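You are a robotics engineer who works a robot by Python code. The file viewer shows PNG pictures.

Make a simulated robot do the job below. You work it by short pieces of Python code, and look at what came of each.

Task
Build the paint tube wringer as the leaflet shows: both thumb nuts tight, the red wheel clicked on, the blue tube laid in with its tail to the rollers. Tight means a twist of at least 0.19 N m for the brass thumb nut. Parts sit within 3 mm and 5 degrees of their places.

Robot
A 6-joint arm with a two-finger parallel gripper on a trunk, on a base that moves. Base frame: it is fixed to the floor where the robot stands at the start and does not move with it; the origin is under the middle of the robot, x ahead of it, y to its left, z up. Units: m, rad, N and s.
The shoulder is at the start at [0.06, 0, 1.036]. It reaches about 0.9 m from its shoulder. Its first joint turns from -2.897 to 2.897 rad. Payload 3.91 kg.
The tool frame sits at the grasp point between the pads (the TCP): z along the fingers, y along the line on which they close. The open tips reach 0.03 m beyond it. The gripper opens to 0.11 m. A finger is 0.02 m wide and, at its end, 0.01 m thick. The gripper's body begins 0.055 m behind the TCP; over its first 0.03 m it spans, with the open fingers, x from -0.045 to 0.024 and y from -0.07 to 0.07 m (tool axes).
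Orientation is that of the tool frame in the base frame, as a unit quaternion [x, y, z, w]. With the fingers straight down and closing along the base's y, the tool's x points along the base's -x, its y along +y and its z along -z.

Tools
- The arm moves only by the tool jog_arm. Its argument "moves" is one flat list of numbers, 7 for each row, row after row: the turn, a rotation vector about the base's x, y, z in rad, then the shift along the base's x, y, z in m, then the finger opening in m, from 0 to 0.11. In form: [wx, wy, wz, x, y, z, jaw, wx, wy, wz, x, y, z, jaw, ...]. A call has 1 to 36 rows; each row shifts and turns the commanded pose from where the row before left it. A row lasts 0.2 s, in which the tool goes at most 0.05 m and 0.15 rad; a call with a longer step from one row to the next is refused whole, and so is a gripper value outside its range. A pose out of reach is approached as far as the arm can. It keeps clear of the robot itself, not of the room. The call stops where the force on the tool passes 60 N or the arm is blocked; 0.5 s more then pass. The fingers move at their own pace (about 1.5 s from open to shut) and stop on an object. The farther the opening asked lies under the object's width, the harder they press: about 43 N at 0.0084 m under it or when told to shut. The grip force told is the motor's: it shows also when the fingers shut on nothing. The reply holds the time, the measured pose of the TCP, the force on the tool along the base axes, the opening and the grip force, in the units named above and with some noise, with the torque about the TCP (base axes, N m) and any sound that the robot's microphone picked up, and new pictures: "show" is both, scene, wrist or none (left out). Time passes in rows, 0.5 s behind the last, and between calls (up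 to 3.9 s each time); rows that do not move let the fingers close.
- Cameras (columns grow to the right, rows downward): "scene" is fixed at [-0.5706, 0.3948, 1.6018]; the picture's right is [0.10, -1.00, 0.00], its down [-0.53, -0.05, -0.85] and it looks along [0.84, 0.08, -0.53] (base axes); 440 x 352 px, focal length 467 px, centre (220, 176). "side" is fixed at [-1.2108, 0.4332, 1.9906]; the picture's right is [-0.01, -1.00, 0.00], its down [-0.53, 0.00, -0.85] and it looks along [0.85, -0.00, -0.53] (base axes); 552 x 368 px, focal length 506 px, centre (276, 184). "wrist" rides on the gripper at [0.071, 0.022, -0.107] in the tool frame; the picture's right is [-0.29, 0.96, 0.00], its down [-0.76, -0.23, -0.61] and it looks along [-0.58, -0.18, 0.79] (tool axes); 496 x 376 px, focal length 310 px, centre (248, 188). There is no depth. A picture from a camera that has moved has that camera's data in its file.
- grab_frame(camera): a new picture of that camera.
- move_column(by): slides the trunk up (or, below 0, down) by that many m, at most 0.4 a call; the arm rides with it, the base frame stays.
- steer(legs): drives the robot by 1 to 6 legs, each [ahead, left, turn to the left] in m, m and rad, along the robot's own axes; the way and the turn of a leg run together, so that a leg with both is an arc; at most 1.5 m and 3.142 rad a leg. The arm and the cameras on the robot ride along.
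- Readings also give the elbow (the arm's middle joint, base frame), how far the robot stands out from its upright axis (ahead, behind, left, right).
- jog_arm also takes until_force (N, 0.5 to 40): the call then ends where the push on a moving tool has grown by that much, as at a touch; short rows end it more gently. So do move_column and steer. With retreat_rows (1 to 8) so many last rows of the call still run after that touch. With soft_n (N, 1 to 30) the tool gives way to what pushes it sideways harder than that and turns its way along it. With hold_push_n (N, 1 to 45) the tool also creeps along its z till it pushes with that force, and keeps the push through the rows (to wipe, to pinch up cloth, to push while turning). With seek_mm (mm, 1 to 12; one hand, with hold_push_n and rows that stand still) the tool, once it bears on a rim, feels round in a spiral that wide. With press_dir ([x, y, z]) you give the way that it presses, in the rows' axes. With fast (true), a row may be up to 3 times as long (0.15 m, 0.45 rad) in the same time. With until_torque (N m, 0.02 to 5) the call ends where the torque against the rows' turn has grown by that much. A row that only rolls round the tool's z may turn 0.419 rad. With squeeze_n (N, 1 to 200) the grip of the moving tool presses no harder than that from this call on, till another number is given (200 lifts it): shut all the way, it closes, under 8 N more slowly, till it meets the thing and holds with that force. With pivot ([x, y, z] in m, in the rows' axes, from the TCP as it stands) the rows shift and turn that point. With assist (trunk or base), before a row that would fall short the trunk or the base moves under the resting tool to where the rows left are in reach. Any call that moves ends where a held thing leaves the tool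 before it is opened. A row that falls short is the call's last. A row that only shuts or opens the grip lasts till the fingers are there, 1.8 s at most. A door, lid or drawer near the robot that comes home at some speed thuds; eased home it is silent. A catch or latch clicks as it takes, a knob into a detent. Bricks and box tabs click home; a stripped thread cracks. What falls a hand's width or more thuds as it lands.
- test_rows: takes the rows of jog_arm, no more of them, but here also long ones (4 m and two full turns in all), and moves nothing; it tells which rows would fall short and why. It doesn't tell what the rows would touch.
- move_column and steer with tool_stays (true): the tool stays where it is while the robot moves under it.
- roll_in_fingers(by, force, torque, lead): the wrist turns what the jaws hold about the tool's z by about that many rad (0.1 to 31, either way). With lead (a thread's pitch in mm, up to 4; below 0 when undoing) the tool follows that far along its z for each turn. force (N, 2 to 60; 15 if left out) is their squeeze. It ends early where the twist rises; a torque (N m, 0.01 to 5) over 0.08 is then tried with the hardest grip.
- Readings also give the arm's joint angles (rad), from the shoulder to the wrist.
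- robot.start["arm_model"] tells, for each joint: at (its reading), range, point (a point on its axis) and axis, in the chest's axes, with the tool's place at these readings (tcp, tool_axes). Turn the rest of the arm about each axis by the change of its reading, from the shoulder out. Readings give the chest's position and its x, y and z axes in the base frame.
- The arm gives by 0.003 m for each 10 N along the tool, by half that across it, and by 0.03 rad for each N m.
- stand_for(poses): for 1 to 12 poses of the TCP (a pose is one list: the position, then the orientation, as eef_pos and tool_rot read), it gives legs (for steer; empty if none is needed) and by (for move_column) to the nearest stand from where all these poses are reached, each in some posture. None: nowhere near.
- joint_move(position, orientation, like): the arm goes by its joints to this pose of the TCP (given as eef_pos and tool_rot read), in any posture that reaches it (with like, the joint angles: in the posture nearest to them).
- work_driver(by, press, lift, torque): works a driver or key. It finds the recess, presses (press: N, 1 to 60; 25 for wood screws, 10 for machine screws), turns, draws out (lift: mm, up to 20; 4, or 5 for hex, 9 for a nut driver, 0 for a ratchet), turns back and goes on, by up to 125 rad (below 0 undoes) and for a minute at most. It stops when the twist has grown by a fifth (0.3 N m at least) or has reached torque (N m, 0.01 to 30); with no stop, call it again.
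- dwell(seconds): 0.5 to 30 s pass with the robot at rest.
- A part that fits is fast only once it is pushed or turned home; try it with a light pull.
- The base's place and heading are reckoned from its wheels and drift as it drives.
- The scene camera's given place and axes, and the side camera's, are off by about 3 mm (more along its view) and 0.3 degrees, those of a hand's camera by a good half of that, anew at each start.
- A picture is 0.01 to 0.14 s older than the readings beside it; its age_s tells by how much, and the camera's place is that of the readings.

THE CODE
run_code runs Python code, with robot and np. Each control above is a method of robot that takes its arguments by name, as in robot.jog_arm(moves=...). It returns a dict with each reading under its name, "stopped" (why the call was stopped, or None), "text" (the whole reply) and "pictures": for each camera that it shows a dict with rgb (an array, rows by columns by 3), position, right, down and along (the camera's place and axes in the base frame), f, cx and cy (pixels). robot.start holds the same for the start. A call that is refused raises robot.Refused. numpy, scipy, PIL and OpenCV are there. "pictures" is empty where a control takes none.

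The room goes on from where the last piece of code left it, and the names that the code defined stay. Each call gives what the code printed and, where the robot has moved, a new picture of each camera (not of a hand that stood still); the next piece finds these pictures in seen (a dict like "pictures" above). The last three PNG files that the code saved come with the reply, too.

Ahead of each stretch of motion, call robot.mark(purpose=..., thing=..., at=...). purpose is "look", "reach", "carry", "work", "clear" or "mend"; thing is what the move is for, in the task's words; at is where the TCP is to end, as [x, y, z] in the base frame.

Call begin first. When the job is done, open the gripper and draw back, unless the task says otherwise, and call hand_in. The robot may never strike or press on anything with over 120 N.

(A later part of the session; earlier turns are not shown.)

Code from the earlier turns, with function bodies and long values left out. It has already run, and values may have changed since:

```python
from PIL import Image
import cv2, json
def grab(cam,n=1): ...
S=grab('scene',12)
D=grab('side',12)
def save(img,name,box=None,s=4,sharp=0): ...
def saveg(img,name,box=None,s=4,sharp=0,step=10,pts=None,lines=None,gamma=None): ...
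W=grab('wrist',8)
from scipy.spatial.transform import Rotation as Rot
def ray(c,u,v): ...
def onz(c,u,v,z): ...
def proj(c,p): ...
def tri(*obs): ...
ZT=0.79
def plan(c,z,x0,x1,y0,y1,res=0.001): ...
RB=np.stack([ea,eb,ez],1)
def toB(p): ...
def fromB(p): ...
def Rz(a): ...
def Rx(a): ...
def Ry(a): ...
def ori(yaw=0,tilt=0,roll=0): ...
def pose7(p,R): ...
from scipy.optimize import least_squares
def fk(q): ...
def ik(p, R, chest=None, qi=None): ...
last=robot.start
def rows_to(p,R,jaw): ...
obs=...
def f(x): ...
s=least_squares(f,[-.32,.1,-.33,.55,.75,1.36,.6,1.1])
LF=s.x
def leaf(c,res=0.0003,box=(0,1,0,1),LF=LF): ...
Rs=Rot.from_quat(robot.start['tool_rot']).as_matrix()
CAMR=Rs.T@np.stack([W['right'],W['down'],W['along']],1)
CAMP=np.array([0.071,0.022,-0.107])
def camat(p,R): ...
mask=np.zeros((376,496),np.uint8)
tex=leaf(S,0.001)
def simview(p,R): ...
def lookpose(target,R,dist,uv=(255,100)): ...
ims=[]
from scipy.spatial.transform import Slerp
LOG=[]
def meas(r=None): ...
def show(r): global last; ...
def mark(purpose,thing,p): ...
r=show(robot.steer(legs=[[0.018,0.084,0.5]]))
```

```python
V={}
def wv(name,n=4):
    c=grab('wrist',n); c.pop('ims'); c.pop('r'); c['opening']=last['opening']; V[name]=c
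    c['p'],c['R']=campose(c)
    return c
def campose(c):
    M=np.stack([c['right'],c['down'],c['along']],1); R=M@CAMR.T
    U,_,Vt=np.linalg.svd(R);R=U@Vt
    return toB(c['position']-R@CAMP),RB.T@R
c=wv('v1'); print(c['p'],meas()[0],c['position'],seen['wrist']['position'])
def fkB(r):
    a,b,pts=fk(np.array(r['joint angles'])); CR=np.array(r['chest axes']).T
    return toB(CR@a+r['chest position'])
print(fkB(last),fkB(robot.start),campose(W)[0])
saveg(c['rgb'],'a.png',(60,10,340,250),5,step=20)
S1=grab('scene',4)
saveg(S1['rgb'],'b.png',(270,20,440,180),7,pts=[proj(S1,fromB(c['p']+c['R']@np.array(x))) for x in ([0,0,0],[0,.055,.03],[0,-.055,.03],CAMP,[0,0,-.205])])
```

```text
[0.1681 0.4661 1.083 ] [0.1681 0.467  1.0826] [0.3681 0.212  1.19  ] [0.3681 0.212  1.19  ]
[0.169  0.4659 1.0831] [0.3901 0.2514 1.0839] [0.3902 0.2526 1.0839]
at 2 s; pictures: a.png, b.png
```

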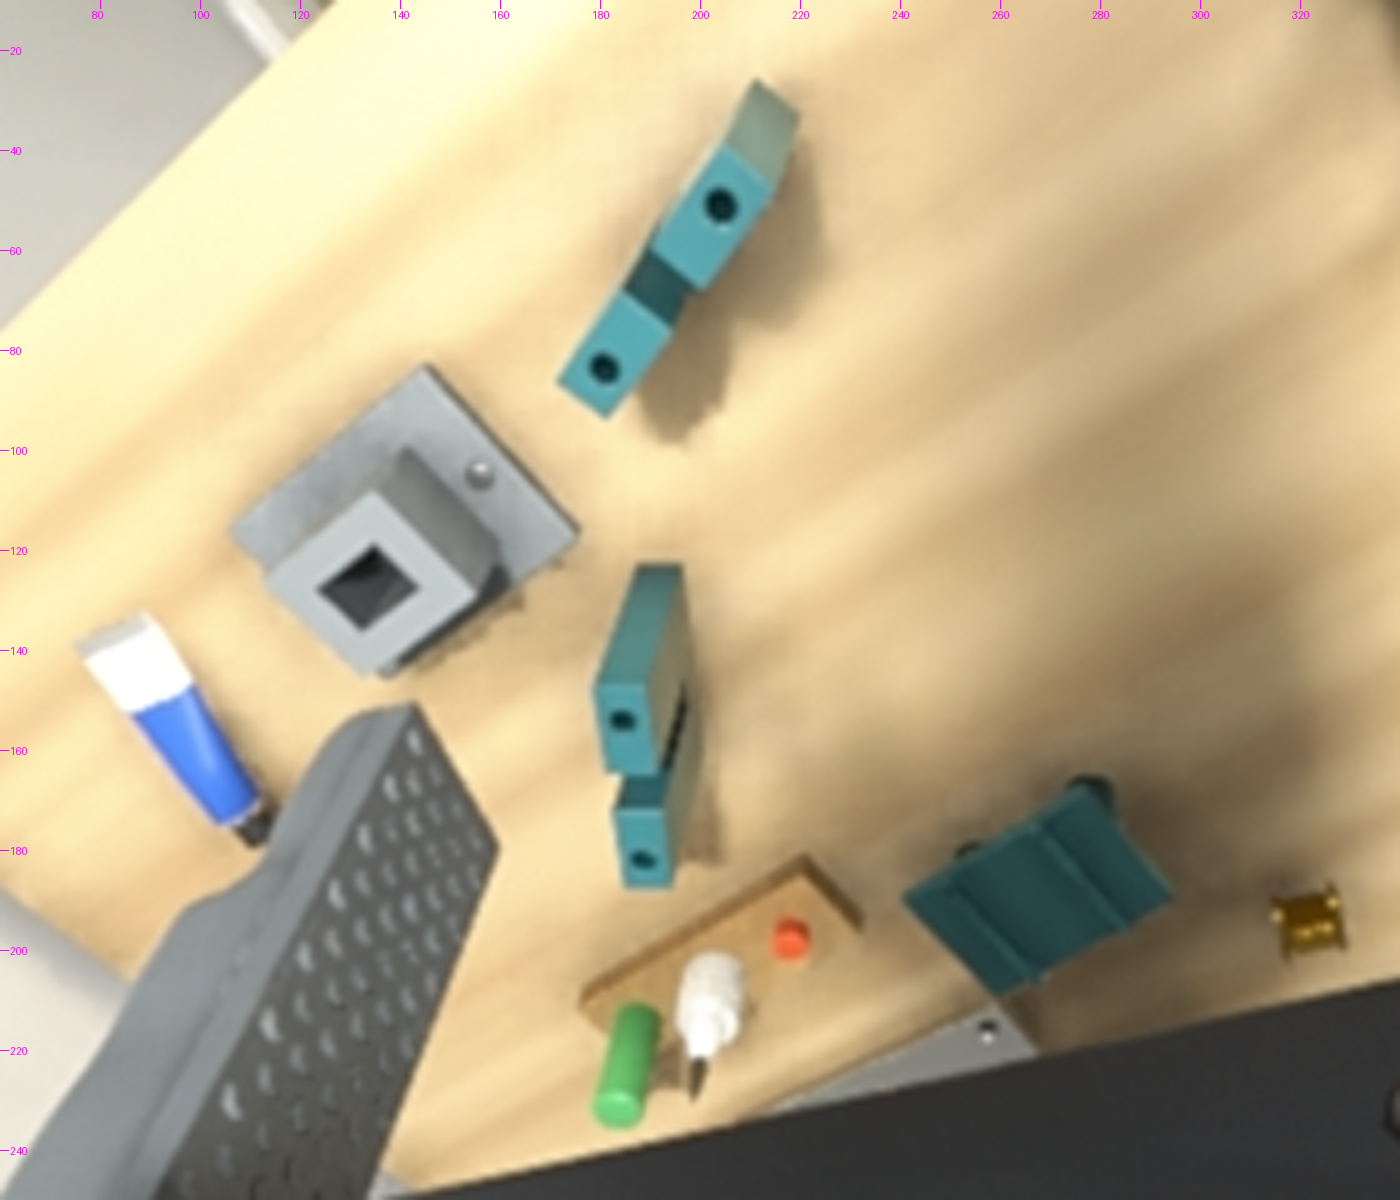

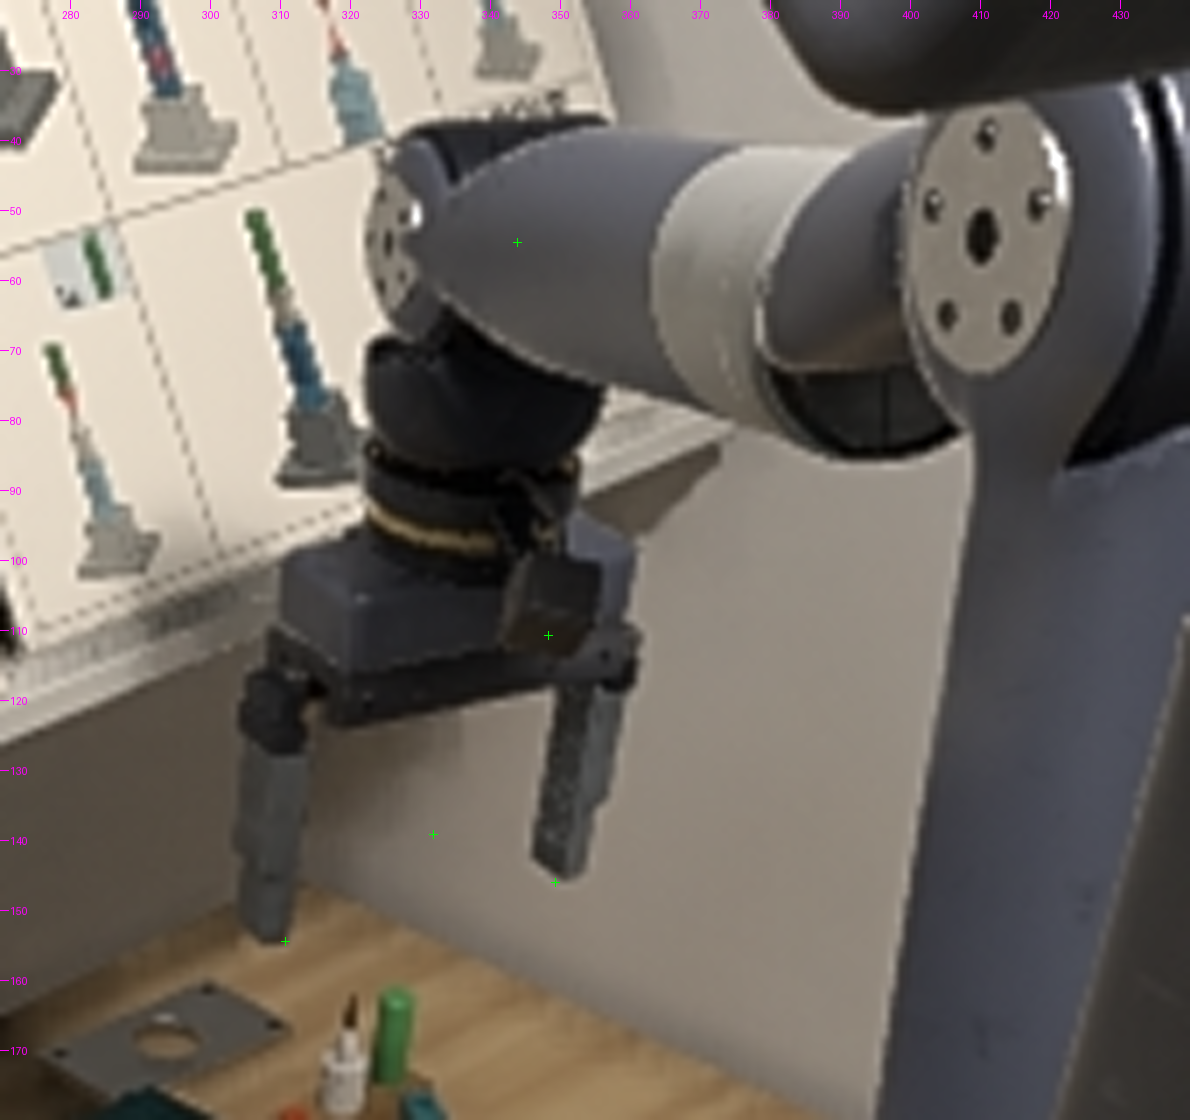

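```python
CMD={'p':c['p'].copy(),'R':c['R'].copy(),'jaw':0.11}
SH={'b':0.572,'z0':1.088,'z1':1.115}
def dense(wps,blend=0.04):
    # wps: list of (p,R,jaw); returns densely sampled smooth path param by normalised cost
    P=[CMD['p']]+[np.array(w[0],float) for w in wps];Rl=[CMD['R']]+[w[1] for w in wps];J=[CMD['jaw']]+[w[2] for w in wps]
    for i in range(1,len(P)):
        if Rl[i] is None: Rl[i]=Rl[i-1]
        if J[i] is None: J[i]=J[i-1]
    L=[max(np.linalg.norm(P[i+1]-P[i]),Rot.from_matrix(Rl[i+1]@Rl[i].T).magnitude()/3.1,1e-5) for i in range(len(P)-1)]
    s=np.r_[0,np.cumsum(L)];sl=Slerp(s,Rot.from_matrix(Rl));P=np.array(P)
    def at(u):
        w=min(blend/2,u,s[-1]-u);w=max(w,0);us=np.clip(u+np.linspace(-w,w,9),0,s[-1])
        return np.array([np.interp(us,s,P[:,k]).mean() for k in range(3)]),sl(us).mean().as_matrix(),float(np.interp(u,s,J))
    return s[-1],at
def path(wps,v=0.04,blend=0.04,acc=0.014):
    T,at=dense(wps,blend);n=1
    while True:
        st=np.minimum(v,np.minimum(np.arange(1,n+1),np.arange(n,0,-1))*acc)
        if st.sum()>=T-1e-9: break
        n+=1
    us=np.cumsum(st)/st.sum()*T
    return [at(min(u,T)) for u in us]
def torows(ps):
    rows=[];p,R=CMD['p'],CMD['R']
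    for p2,R2,j in ps:
        rows.append([float(x) for x in np.r_[fromB(Rot.from_matrix(R2@R.T).as_rotvec()),fromB(p2-p),j]]);p,R=p2,R2
    return rows
def dshelf(x):
    x=np.atleast_2d(x)
    d1=np.hypot(np.maximum(SH['b']-x[:,1],0),np.maximum(np.maximum(SH['z0']-x[:,2],x[:,2]-SH['z1']),0))
    A=LF[6:8];B=LF[4:6];t=np.clip((x[:,1:]-A)@(B-A)/((B-A)@(B-A)),0,1)
    d2=np.linalg.norm(x[:,1:]-A-t[:,None]*(B-A),axis=1)
    return np.minimum(d1,d2)
def handpts(j):
    pts=[[x,y,z] for x in(-.045,.03) for y in(-.07,0,.07) for z in(-.055,-.08,-.105)]
    pts+=[[x,s*(j/2+t),.03] for x in(-.01,.01) for s in(-1,1) for t in(0,.01)]
    pts+=[[x,y,z] for x in(.06,.1) for y in(.005,.045) for z in(-.095,-.14)]
    return np.array(pts)
def check(ps,verbose=True,chest=None):
    q=np.array(last['joint angles']);ms=9;mw=9;mb=9;me=0;q5=[];dq=0;q6=[]
    for p,R,j in ps[::2]+[ps[-1]]:
        q2,e,pts=ik(p,R,chest,q);dq=max(dq,np.abs(q2-q).max());q=q2;me=max(me,e);q5.append(q[5]);q6.append(q[6])
        t=np.linspace(0,1,12)[:,None]
        arm=np.vstack([pts[3]+(pts[4]-pts[3])*t,pts[4]+(pts[5]-pts[4])*t,pts[5]+R[:,2]*.1*t])
        h=p+handpts(j)@R.T
        ms=min(ms,dshelf(arm).min()-.047,dshelf(h).min());mw=min(mw,.808-h[:,1].max(),.56-h[:,0].max());mb=min(mb,h[:,2].min()-ZT)
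    if verbose: print('rows',len(ps),'shelf %.3f wall %.3f bench %.4f ikerr %.4f q5 %.2f..%.2f q6 %.2f..%.2f dq %.2f'%(ms,mw,mb,me,min(q5),max(q5),min(q6),max(q6),dq),'qend',q.round(2))
    return ms,mw,mb,me
def here():
    r=robot.grab_frame(camera='wrist');return campose(r['pictures']['wrist'])
def sync():
    CMD['p'],CMD['R']=here()
def run(ps,**kw):
    for i in range(0,len(ps),36):
        ch=ps[i:i+36]
        r=show(robot.jog_arm(moves=sum(torows(ch),[]),**kw))
        CMD['p'],CMD['R'],CMD['jaw']=ch[-1]
        p,R=here();print('   cam-p',p,'err mm',((p-CMD['p'])*1000).round(1),'rot deg',np.degrees(Rot.from_matrix(R@CMD['R'].T).as_rotvec()).round(2))
        if r['stopped']:
            print(r['text']);CMD['p'],CMD['R']=p,R;break
    return r
def go(wps,v=0.04,blend=0.04,acc=0.014,**kw):
    ps=path(wps,v,blend,acc);ms,mw,mb,me=check(ps)
    assert ms>0.008 and mw>0.003 and me<0.002,'clearance'
    return run(ps,**kw)
R=ori(25,33,10);p=lookpose((-.055,.648,1.187),R,.3);print(p)
mark('look','leaflet',p)
go([((0.11,0.46,1.2),ori(0,12,0),None),(p,R,None)],blend=0.12)
c=wv('leaf',10)
Image.fromarray(cv2.resize(c['rgb'][:260][::-1,::-1],None,fx=3,fy=3,interpolation=cv2.INTER_LANCZOS4)).save('a.png')
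```

```text
[-0.0119  0.5322  1.312 ]
rows 10 shelf 0.057 wall 0.234 bench 0.2748 ikerr 0.0000 q5 1.36..1.47 q6 -0.46..-0.23 dq 0.13 qend [-0.1   0.07  0.    1.16  0.35  1.45 -0.46]
t 4.4 p [-0.0118  0.5326  1.3129] F [-0.9 -0.9  0. ] T [-0.02  0.01  0.  ] open 0.11 grip 0.0 stop None {"joints allow a turn about the tool's z of": [3.316, -2.443]}
   cam-p [-0.0101  0.534   1.312 ] err mm [ 1.8  1.8 -0. ] rot deg [-0.11 -0.2  -0.03]
at 4 s; pictures: scene, wrist, side, a.png
```

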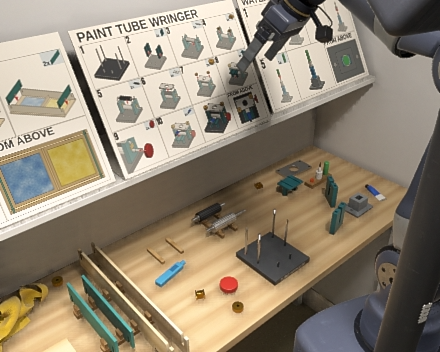

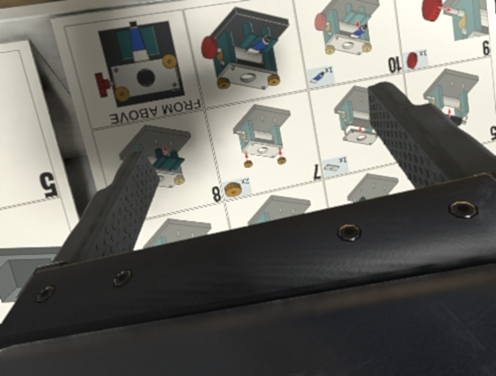

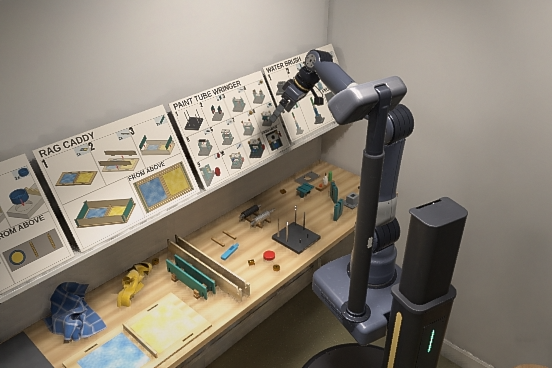

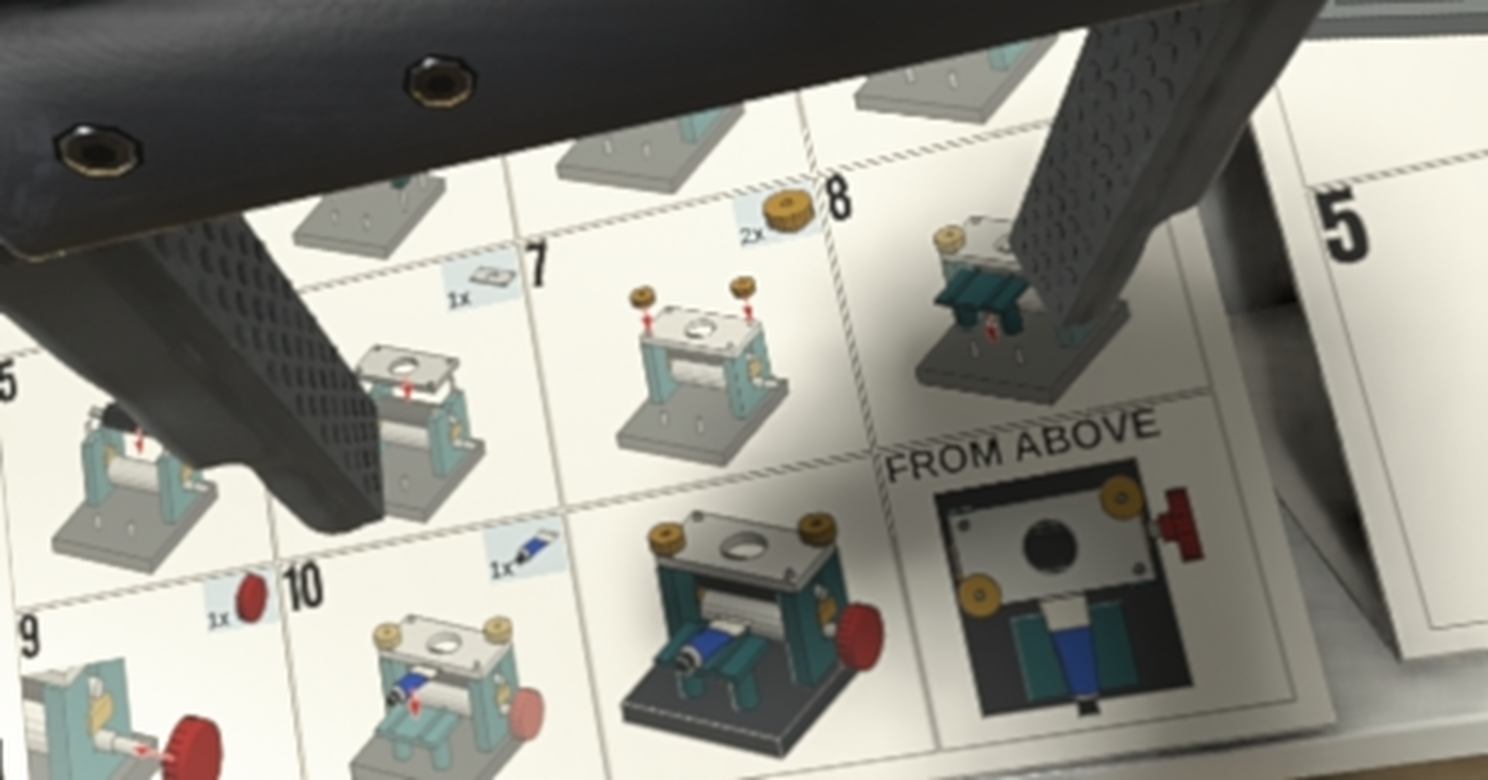

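```python
c=V['leaf']
def uvf(x,y): return (496-x/3,260-y/3)
# base corners in FROM ABOVE -> metric picture, 6 px per mm
src=np.float32([uvf(934.5,494),uvf(1135,458.5),uvf(1193.5,685),uvf(982,717)])-.5
k=6;off=100
dst=np.float32([[0,0],[128,0],[128,136],[0,136]])*k+off
H=cv2.getPerspectiveTransform(src,dst)
im=cv2.warpPerspective(c['rgb'],H,(1200,1080),flags=cv2.INTER_LANCZOS4)
im=np.clip(255*(im/150.)**.8,0,255).astype(np.uint8)
Image.fromarray(im).save('a.png')
f=c['rgb'][:260][::-1,::-1]
saveg(f,'b.png',(195,160,305,260),11,gamma=.6,step=0)
saveg(f,'c.png',(0,165,200,260),7,step=0)
for n,o in {'BR':((S,270.5,118),(c,*uvf(1336,722))),'g1':((S,227.3,95.7),(c,*uvf(880,452))),'g2':((S,238.5,128.3),(c,*uvf(940,749))),'g3':((S,155.7,119),(c,*uvf(279,558))),'wBL':((S,272.3,113),(c,*uvf(1402,660)))}.items():
    p,e=tri(*o); print(n,toB(p),e)
for z in (1.09,1.1,1.11,1.12): print(z,toB(onz(c,*uvf(1488,747),z)),toB(onz(S,280,122.5,z)),toB(onz(S,280,117,z)))
```

```text
BR [0.1016 0.6033 1.1093] [[0.97, 0.51], [3.09, 3.0]]
g1 [-0.0033  0.6512  1.1839] [[-0.21, -0.39], [-0.39, -1.03]]
g2 [-0.0049  0.6067  1.1148] [[0.61, 0.49], [1.23, 2.15]]
g3 [-0.2044  0.6495  1.1872] [[-0.09, -0.23], [-0.1, -0.45]]
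wBL [0.128  0.6208 1.1083] [[1.3, 0.68], [4.22, 3.72]]
1.09 [0.1427 0.6012 1.09  ] [0.1316 0.6007 1.09  ] [0.1558 0.6228 1.09  ]
1.1 [0.1378 0.5945 1.1   ] [0.1157 0.5869 1.1   ] [0.1394 0.6087 1.1   ]
1.11 [0.1329 0.5878 1.11  ] [0.0997 0.5732 1.11  ] [0.1229 0.5945 1.11  ]
1.12 [0.128  0.5811 1.12  ] [0.0837 0.5595 1.12  ] [0.1065 0.5803 1.12  ]
at 4 s; pictures: a.png, b.png, c.png
```

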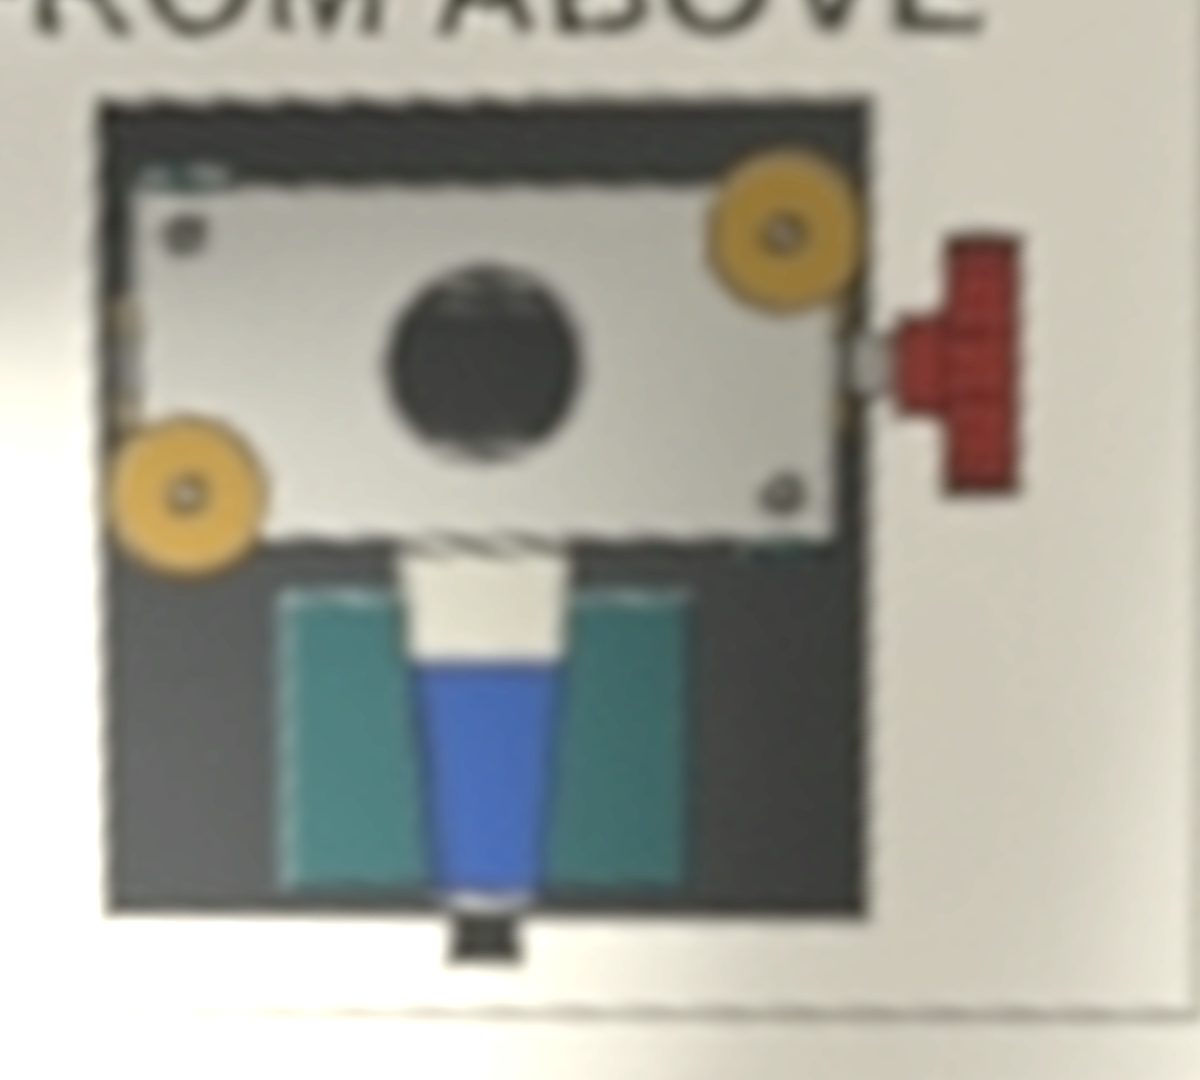

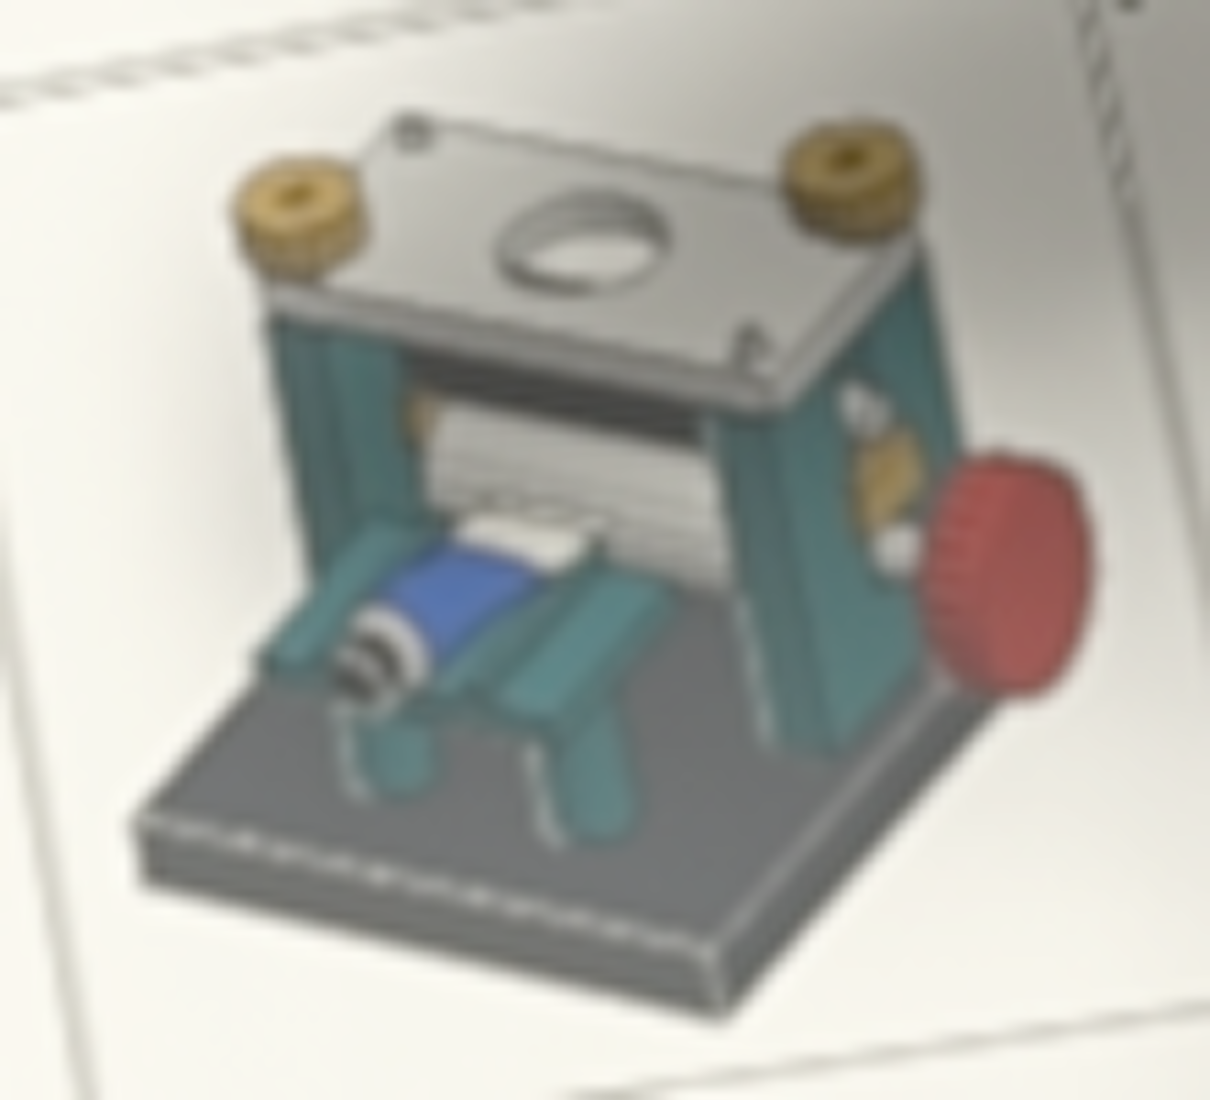

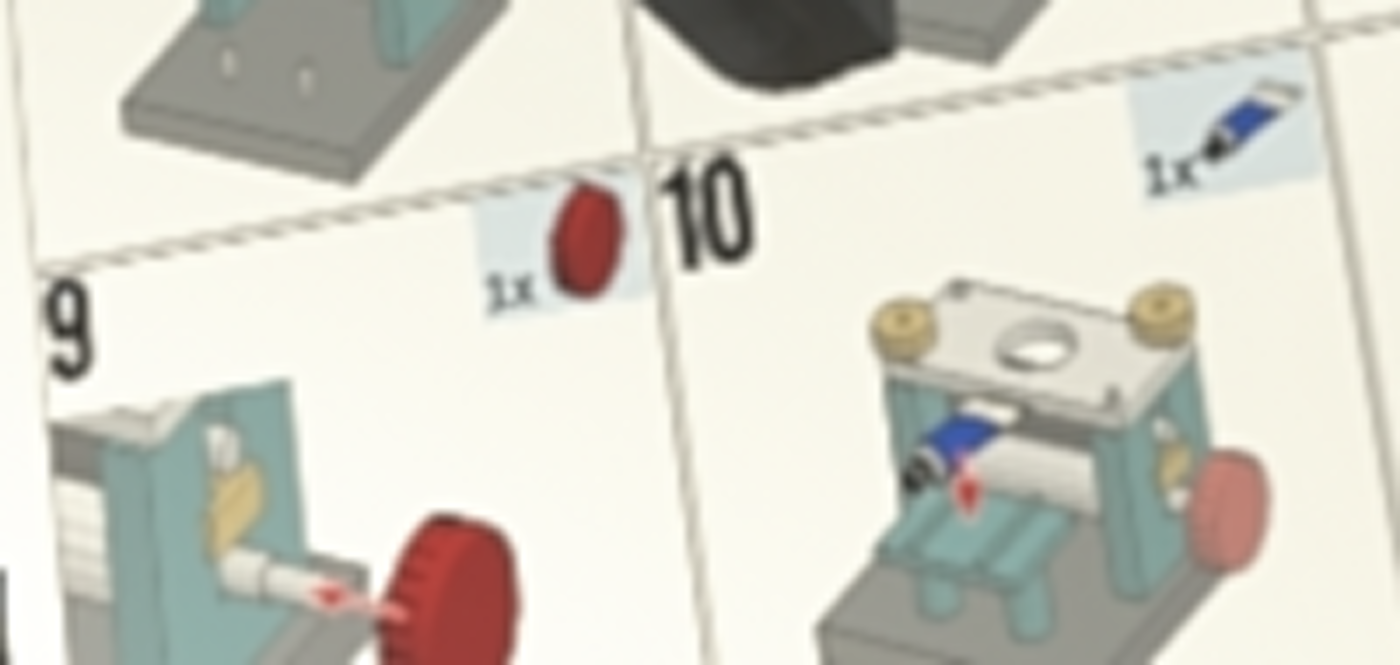

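```python
SH.update(b=0.585,z0=1.092)
c=V['v1']
def u5(x,y): return (60+x/5,10+y/5)
def oz(c,uv,z): return toB(onz(c,uv[0],uv[1],z))
print('grey corner',oz(c,u5(428,365),.7945),oz(W,(416.5,41),.7945),oz(S,(357.6,216.6),.7945))
print('screw',oz(c,u5(480,474),.797),oz(W,(430.8,59.3),.797),tri((c,*u5(480,474)),(W,430.8,59.3)))
print('tail',oz(c,u5(147,613),.791),oz(W,(354,125),.791),tri((c,*u5(147,613)),(W,354,125)))
print('cheekB',oz(c,u5(683,564),.79),oz(W,(474,60),.79),tri((c,*u5(683,564)),(W,474,60)))
def xf(x,L): return np.asarray(L)@Rz(x[2]).T+np.array([x[0],x[1],0])
# local: x thickness, y length
oA=[((1,-1,0),(757,79)),((-1,-1,0),(801,117)),((1,-1,1),(724,146)),((-1,-1,1),(777,186)),((1,1,1),(556,382)),((-1,1,1),(608,419)),((0,-2,1),(721,205)),((0,2,1),(604,368))]
oB=[((1,-1,0),(638,564)),((-1,-1,0),(683,564)),((1,-1,1),(593,682)),((-1,-1,1),(645,683)),((1,1,1),(625,888)),((-1,1,1),(673,888)),((0,-2,1),(623,720)),((0,2,1),(643,860))]
def f(x):
    t,w,h=x[6:9];out=[]
    for xx,o in ((x[:3],oA),(x[3:6],oB)):
        for (i,j,k),uv in o:
            L=[i*t/2,j*w/2 if abs(j)==1 else j*.011,ZT+k*h]; out.append(proj(c,fromB(xf(xx,L)))-u5(*uv))
    return np.concatenate(out)
s=least_squares(f,[.22,.46,-70,.31,.54,-30,.014,.06,.075]);print(s.x,s.fun.round(1))
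print(oz(c,u5(651,248),ZT+s.x[8])-oz(c,u5(620,291),ZT+s.x[8]))
# rod heights from scene
for n,b,t in (('BL',(245.6,254),(246.5,227.5)),('FL',(258,263),(259.7,233)),('BR',(272.7,237.3),(274.7,208.5)),('FR',(284.9,245.3),(287.6,219)),('pin',(290,258.6),(290.2,253.5))):
    pb=onz(S,*b,.802);zs=np.arange(.8,.95,.0005);e=[np.linalg.norm(proj(S,[pb[0],pb[1],z])-t) for z in zs];print(n,zs[np.argmin(e)])
```

```text
grey corner [0.3092 0.4376 0.7945] [0.3109 0.4364 0.7945] [0.3126 0.4405 0.7945]
screw [0.3186 0.4655 0.797 ] [0.3187 0.4658 0.797 ] (array([0.5508, 0.1223, 0.7972]), [[-0.05, 0.1], [0.02, -0.11]])
tail [0.4292 0.4399 0.791 ] [0.4317 0.4401 0.791 ] (array([0.6163, 0.0267, 0.7888]), [[-0.08, 0.55], [-0.12, -0.53]])
cheekB [0.2952 0.5185 0.79  ] [0.2955 0.5189 0.79  ] (array([0.5701, 0.1769, 0.7899]), [[-0.05, 0.17], [0.02, -0.17]])
[  0.2283   0.4503 -76.2      0.319    0.5401 -35.9771   0.0127   0.0627   0.0672] [ 0.  -0.2 -0.1  0.   0.1 -0.6 -0.2  0.3 -0.   0.2 -0.5  0.3  0.4 -0.3  0.1  0.2 -0.3  0.  -0.2  0.   0.1  0.5  0.1  0.3 -0.  -0.2 -0.2 -0.1  0.2 -0.5  0.3
 -0.1]
[-0.0111 -0.0026  0.    ]
BL 0.8874999999999904
FL 0.8969999999999894
BR 0.8964999999999894
FR 0.8879999999999904
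pin 0.818499999999998
at 4 s; pictures: none, as the robot has not moved
```

```python
CA=s.x[:3].copy();CB=s.x[3:6].copy()
T2={'cheekA':((0.228,0.45,0.86),ori(-76,15)),'cheekB':((0.319,0.54,0.86),ori(-36,15)),'placeL':((-0.044,0.509,0.99),ori(0,15)),'placeL2':((-0.044,0.509,0.87),ori(0,15)),
'steel':((0,0.65,0.83),ori(0,25)),'black':((0,0.71,0.83),ori(0,30)),'blackplace':((0,0.5,0.87),ori(0,30)),'block2':((0.211,0.72,0.82),ori(-10,25)),'plate':((0.376,0.72,0.815),ori(0,25)),
'nut1':((-0.178,0.417,0.82),ori(0,0)),'nut2':((-0.445,0.745,0.82),ori(0,20)),'nut2v':((-0.445,0.758,0.822),ori(0,0)),'nutBR':((0.056,0.531,0.93),ori(0,0)),'tube':((0.455,0.48,0.82),ori(-13,0)),'wheel':((0.11,0.509,0.85),ori(90,45)),'tray':((0.006,0.43,0.85),ori(0,25))}
for dz in (0,-0.12,-0.2,-0.28):
    print('dz',dz)
    for k,(p,R) in T2.items():
        print('%-10s'%k,end=' ');check([(np.array(p),R,0.04)],chest=(np.array(last['chest position'])+[0,0,dz],0.486))
```

```text
s 1 shelf 0.007 wall 0.232 bench 0.1100 ikerr 0.0000 q5 0.94..0.94 q6 -0.23..-0.23 dq 0.51 qend [-0.11  0.57  0.    1.63 -0.    0.94 -0.23]
tube       rows 1 shelf 0.078 wall 0.027 bench -0.0000 ikerr 0.0000 q5 1.11..1.11 q6 -0.71..-0.71 dq 1.11 qend [ 0.6   1.19 -0.    0.84 -0.    1.11 -0.71]
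wheel      rows 1 shelf 0.072 wall 0.229 bench 0.0317 ikerr 0.0000 q5 1.33..1.33 q6 -2.55..-2.55 dq 2.10 qend [ 0.31  0.98 -0.    1.42  0.62  1.33 -2.55]
tray       rows 1 shelf 0.196 wall 0.356 bench 0.0286 ikerr 0.0000 q5 -0.15..-0.15 q6 0.43..0.43 dq 1.60 qend [-0.13  0.53  0.    2.3  -0.61 -0.15  0.43]
dz -0.12
cheekA     rows 1 shelf 0.105 wall 0.283 bench 0.0384 ikerr 0.0000 q5 0.83..0.83 q6 0.88..0.88 dq 1.33 qend [ 0.26  0.41 -0.    1.72 -0.24  0.83  0.88]
cheekB     rows 1 shelf 0.047 wall 0.167 bench 0.0384 ikerr 0.0000 q5 0.91..0.91 q6 -0.10..-0.10 dq 0.60 qend [ 0.38  0.68  0.    1.3   0.03  0.91 -0.1 ]
placeL     rows 1 shelf 0.055 wall 0.270 bench 0.1684 ikerr 0.0000 q5 1.12..1.12 q6 0.01..0.01 dq 0.48 qend [-0.34  0.12 -0.    1.64 -0.    1.12  0.01]
placeL2    rows 1 shelf 0.084 wall 0.270 bench 0.0484 ikerr 0.0000 q5 0.74..0.74 q6 0.01..0.01 dq 0.71 qend [-0.34  0.28  0.    1.86 -0.    0.74  0.01]
steel      rows 1 shelf 0.028 wall 0.136 bench 0.0086 ikerr 0.0000 q5 0.54..0.54 q6 -0.14..-0.14 dq 0.91 qend [-0.24  0.62  0.    1.54  0.07  0.54 -0.14]
black      rows 1 shelf 0.014 wall 0.074 bench 0.0090 ikerr 0.0000 q5 0.51..0.51 q6 -0.14..-0.14 dq 0.94 qend [-0.25  0.73 -0.    1.38  0.08  0.51 -0.14]
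blackplace rows 1 shelf 0.138 wall 0.284 bench 0.0490 ikerr 0.0000 q5 0.39..0.39 q6 -0.29..-0.29 dq 1.06 qend [-0.19  0.19  0.    2.05  0.19  0.39 -0.29]
block2     rows 1 shelf 0.011 wall 0.059 bench -0.0014 ikerr 0.0000 q5 0.76..0.76 q6 -0.34..-0.34 dq 0.84 qend [ 0.09  0.92  0.    1.05  0.15  0.76 -0.34]
plate      rows 1 shelf 0.037 wall 0.066 bench -0.0064 ikerr 0.0000 q5 1.13..1.13 q6 -0.76..-0.76 dq 1.15 qend [ 0.34  1.23 -0.    0.45  0.3   1.13 -0.76]
nut1       rows 1 shelf 0.134 wall 0.346 bench -0.0000 ikerr 0.0000 q5 0.86..0.86 q6 0.43..0.43 dq 0.89 qend [-0.76  0.35  0.    1.93  0.    0.86  0.43]
nut2       rows 1 shelf 0.032 wall 0.040 bench -0.0016 ikerr 0.0000 q5 1.38..1.38 q6 0.64..0.64 dq 1.31 qend [-0.96  1.39  0.    0.09 -0.21  1.38  0.64]
nut2v      rows 1 shelf 0.026 wall 0.005 bench 0.0020 ikerr 0.0532 q5 1.71..1.71 q6 0.56..0.56 dq 1.43 qend [-0.9   1.51  0.   -0.17  0.    1.71  0.56]
nutBR      rows 1 shelf 0.007 wall 0.232 bench 0.1100 ikerr 0.0000 q5 1.27..1.27 q6 -0.23..-0.23 dq 0.35 qend [-0.11  0.4  -0.    1.47 -0.    1.27 -0.23]
tube       rows 1 shelf 0.078 wall 0.027 bench -0.0000 ikerr 0.0000 q5 1.34..1.34 q6 -0.71..-0.71 dq 0.94 qend [ 0.6   1.02  0.    0.79 -0.    1.34 -0.71]
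wheel      rows 1 shelf 0.076 wall 0.229 bench 0.0317 ikerr 0.0000 q5 1.54..1.54 q6 -2.41..-2.41 dq 1.95 qend [ 0.31  0.75 -0.    1.4   0.6   1.54 -2.41]
tray       rows 1 shelf 0.196 wall 0.356 bench 0.0286 ikerr 0.0000 q5 0.43..0.43 q6 -0.37..-0.37 dq 1.06 qend [-0.13  0.08  0.    2.21  0.2   0.43 -0.37]
dz -0.2
cheekA     rows 1 shelf 0.105 wall 0.283 bench 0.0384 ikerr 0.0000 q5 1.06..1.06 q6 0.81..0.81 dq 1.27 qend [ 0.26  0.3   0.    1.6  -0.2   1.06  0.81]
cheekB     rows 1 shelf 0.047 wall 0.167 bench 0.0384 ikerr 0.0000 q5 1.11..1.11 q6 -0.09..-0.09 dq 0.52 qend [ 0.38  0.59  0.    1.18  0.02  1.11 -0.09]
placeL     rows 1 shelf 0.055 wall 0.270 bench 0.1684 ikerr 0.0000 q5 1.36..1.36 q6 0.01..0.01 dq 0.47 qend [-0.34  0.09  0.    1.43 -0.    1.36  0.01]
placeL2    rows 1 shelf 0.084 wall 0.270 bench 0.0484 ikerr 0.0000 q5 1.00..1.00 q6 0.01..0.01 dq 0.57 qend [-0.34  0.16  0.    1.72 -0.    1.    0.01]
steel      rows 1 shelf 0.032 wall 0.136 bench 0.0086 ikerr 0.0000 q5 0.75..0.75 q6 -0.12..-0.12 dq 0.70 qend [-0.24  0.5   0.    1.45  0.05  0.75 -0.12]
black      rows 1 shelf 0.025 wall 0.074 bench 0.0090 ikerr 0.0000 q5 0.70..0.70 q6 -0.12..-0.12 dq 0.75 qend [-0.25  0.62 -0.    1.3   0.06  0.7  -0.12]
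blackplace rows 1 shelf 0.138 wall 0.284 bench 0.0490 ikerr 0.0000 q5 0.67..0.67 q6 -0.21..-0.21 dq 0.78 qend [-0.19  0.04 -0.    1.92  0.11  0.67 -0.21]
block2     rows 1 shelf 0.026 wall 0.059 bench -0.0014 ikerr 0.0000 q5 0.94..0.94 q6 -0.31..-0.31 dq 0.75 qend [ 0.09  0.83  0.    0.95  0.13  0.94 -0.31]
plate      rows 1 shelf 0.044 wall 0.066 bench -0.0064 ikerr 0.0000 q5 1.32..1.32 q6 -0.70..-0.70 dq 1.11 qend [ 0.34  1.19 -0.    0.29  0.28  1.32 -0.7 ]
nut1       rows 1 shelf 0.134 wall 0.346 bench -0.0000 ikerr 0.0000 q5 1.12..1.12 q6 0.43..0.43 dq 0.89 qend [-0.76  0.2   0.    1.83  0.    1.12  0.43]
nut2       rows 1 shelf 0.035 wall 0.040 bench -0.0016 ikerr 0.0080 q5 1.61..1.61 q6 0.59..0.59 dq 1.33 qend [-0.96  1.4   0.   -0.17 -0.2   1.61  0.59]
nut2v      rows 1 shelf 0.033 wall 0.005 bench 0.0020 ikerr 0.0664 q5 1.79..1.79 q6 0.56..0.56 dq 1.33 qend [-0.9   1.4   0.   -0.17  0.    1.79  0.56]
nutBR      rows 1 shelf 0.007 wall 0.232 bench 0.1100 ikerr 0.0000 q5 1.50..1.50 q6 -0.23..-0.23 dq 0.35 qend [-0.11  0.34 -0.    1.3  -0.    1.5  -0.23]
tube       rows 1 shelf 0.078 wall 0.027 bench -0.0000 ikerr 0.0000 q5 1.53..1.53 q6 -0.71..-0.71 dq 0.88 qend [ 0.6   0.96 -0.    0.66 -0.    1.53 -0.71]
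wheel      rows 1 shelf 0.076 wall 0.229 bench 0.0317 ikerr 0.0000 q5 1.70..1.70 q6 -2.29..-2.29 dq 1.84 qend [ 0.31  0.63 -0.    1.32  0.61  1.7  -2.29]
tray       rows 1 shelf 0.196 wall 0.356 bench 0.0286 ikerr 0.0000 q5 0.74..0.74 q6 -0.27..-0.27 dq 0.92 qend [-0.13 -0.1   0.    2.07  0.12  0.74 -0.27]
dz -0.28
cheekA     rows 1 shelf 0.105 wall 0.283 bench 0.0384 ikerr 0.0000 q5 1.29..1.29 q6 0.77..0.77 dq 1.22 qend [ 0.26  0.23  0.    1.42 -0.18  1.29  0.77]
cheekB     rows 1 shelf 0.047 wall 0.167 bench 0.0384 ikerr 0.0000 q5 1.33..1.33 q6 -0.08..-0.08 dq 0.48 qend [ 0.38  0.55  0.    1.    0.02  1.33 -0.08]
placeL     rows 1 shelf 0.055 wall 0.270 bench 0.1684 ikerr 0.0000 q5 1.60..1.60 q6 0.01..0.01 dq 0.47 qend [-0.34  0.11  0.    1.17 -0.    1.6   0.01]
placeL2    rows 1 shelf 0.084 wall 0.270 bench 0.0484 ikerr 0.0000 q5 1.24..1.24 q6 0.01..0.01 dq 0.47 qend [-0.34  0.1  -0.    1.54 -0.    1.24  0.01]
steel      rows 1 shelf 0.032 wall 0.136 bench 0.0086 ikerr 0.0000 q5 0.97..0.97 q6 -0.11..-0.11 dq 0.48 qend [-0.24  0.42 -0.    1.31  0.05  0.97 -0.11]
black      rows 1 shelf 0.034 wall 0.074 bench 0.0090 ikerr 0.0000 q5 0.92..0.92 q6 -0.10..-0.10 dq 0.54 qend [-0.25  0.55  0.    1.16  0.05  0.92 -0.1 ]
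blackplace rows 1 shelf 0.138 wall 0.284 bench 0.0490 ikerr 0.0000 q5 0.93..0.93 q6 -0.17..-0.17 dq 0.58 qend [-0.19 -0.04 -0.    1.74  0.09  0.93 -0.17]
block2     rows 1 shelf 0.039 wall 0.059 bench -0.0014 ikerr 0.0000 q5 1.15..1.15 q6 -0.28..-0.28 dq 0.70 qend [ 0.09  0.78  0.    0.8   0.12  1.15 -0.28]
plate      rows 1 shelf 0.046 wall 0.066 bench -0.0064 ikerr 0.0040 q5 1.65..1.65 q6 -0.61..-0.61 dq 1.33 qend [ 0.34  1.3  -0.   -0.17  0.27  1.65 -0.61]
nut1       rows 1 shelf 0.134 wall 0.346 bench -0.0000 ikerr 0.0000 q5 1.37..1.37 q6 0.43..0.43 dq 0.89 qend [-0.76  0.1  -0.    1.67  0.    1.37  0.43]
nut2       rows 1 shelf 0.044 wall 0.040 bench -0.0016 ikerr 0.0278 q5 1.67..1.67 q6 0.57..0.57 dq 1.33 qend [-0.96  1.3  -0.   -0.17 -0.2   1.67  0.57]
nut2v      rows 1 shelf 0.045 wall 0.005 bench 0.0020 ikerr 0.0862 q5 1.85..1.85 q6 0.56..0.56 dq 1.33 qend [-0.9   1.3   0.   -0.17  0.    1.85  0.56]
nutBR      rows 1 shelf 0.007 wall 0.232 bench 0.1100 ikerr 0.0000 q5 1.73..1.73 q6 -0.23..-0.23 dq 0.35 qend [-0.11  0.33  0.    1.08 -0.    1.73 -0.23]
tube       rows 1 shelf 0.078 wall 0.027 bench -0.0000 ikerr 0.0000 q5 1.76..1.76 q6 -0.71..-0.71 dq 0.87 qend [ 0.6   0.95 -0.    0.43 -0.    1.76 -0.71]
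wheel      rows 1 shelf 0.076 wall 0.229 bench 0.0317 ikerr 0.0000 q5 1.87..1.87 q6 -2.17..-2.17 dq 1.71 qend [ 0.31  0.55  0.    1.19  0.63  1.87 -2.17]
tray       rows 1 shelf 0.196 wall 0.356 bench 0.0286 ikerr 0.0000 q5 1.02..1.02 q6 -0.23..-0.23 dq 0.73 qend [-0.13 -0.19 -0.    1.89  0.1   1.02 -0.23]
at 4 s; pictures: none, as the robot has not moved
```

```python
mark('reach','side cheek',(0.228,0.45,0.86))
go([((0.02,0.445,1.11),ori(-5,0),0.11)])
r=show(robot.move_column(by=-0.12)); CMD['p']=CMD['p']+[0,0,-.12]
c=wv('base1',6); print(c['p'],CMD['p'],fkB(last),last['chest position'])
saveg(c['rgb'],'a.png',(100,0,400,230),4,step=20)
```

```text
rows 8 shelf 0.099 wall 0.241 bench 0.2900 ikerr 0.0000 q5 1.40..1.44 q6 -0.44..-0.09 dq 0.16 qend [-0.15  0.1   0.    1.63  0.    1.4  -0.09]
t 6.5 p [0.0206 0.4451 1.1106] F [ 0.4  0.5 -0.6] T [ 0.01 -0.01 -0.02] open 0.11 grip 0.0 stop None {"joints allow a turn about the tool's z of": [2.967, -2.793]}
   cam-p [0.0213 0.4456 1.1093] err mm [ 1.3  0.6 -0.7] rot deg [ 0.01 -0.03 -0.22]
t 8.5 p [0.02   0.4452 0.9905] F [-0.6 -0.  -0.3] T [ 0.01  0.01 -0.01] open 0.11 grip 0.0 stop None {}
[0.0211 0.4452 0.9895] [0.02  0.445 0.99 ] [0.0201 0.444  0.9916] [-0.0028, 0.085, 0.9173]
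at 8 s; pictures: scene, wrist, side, a.png
```

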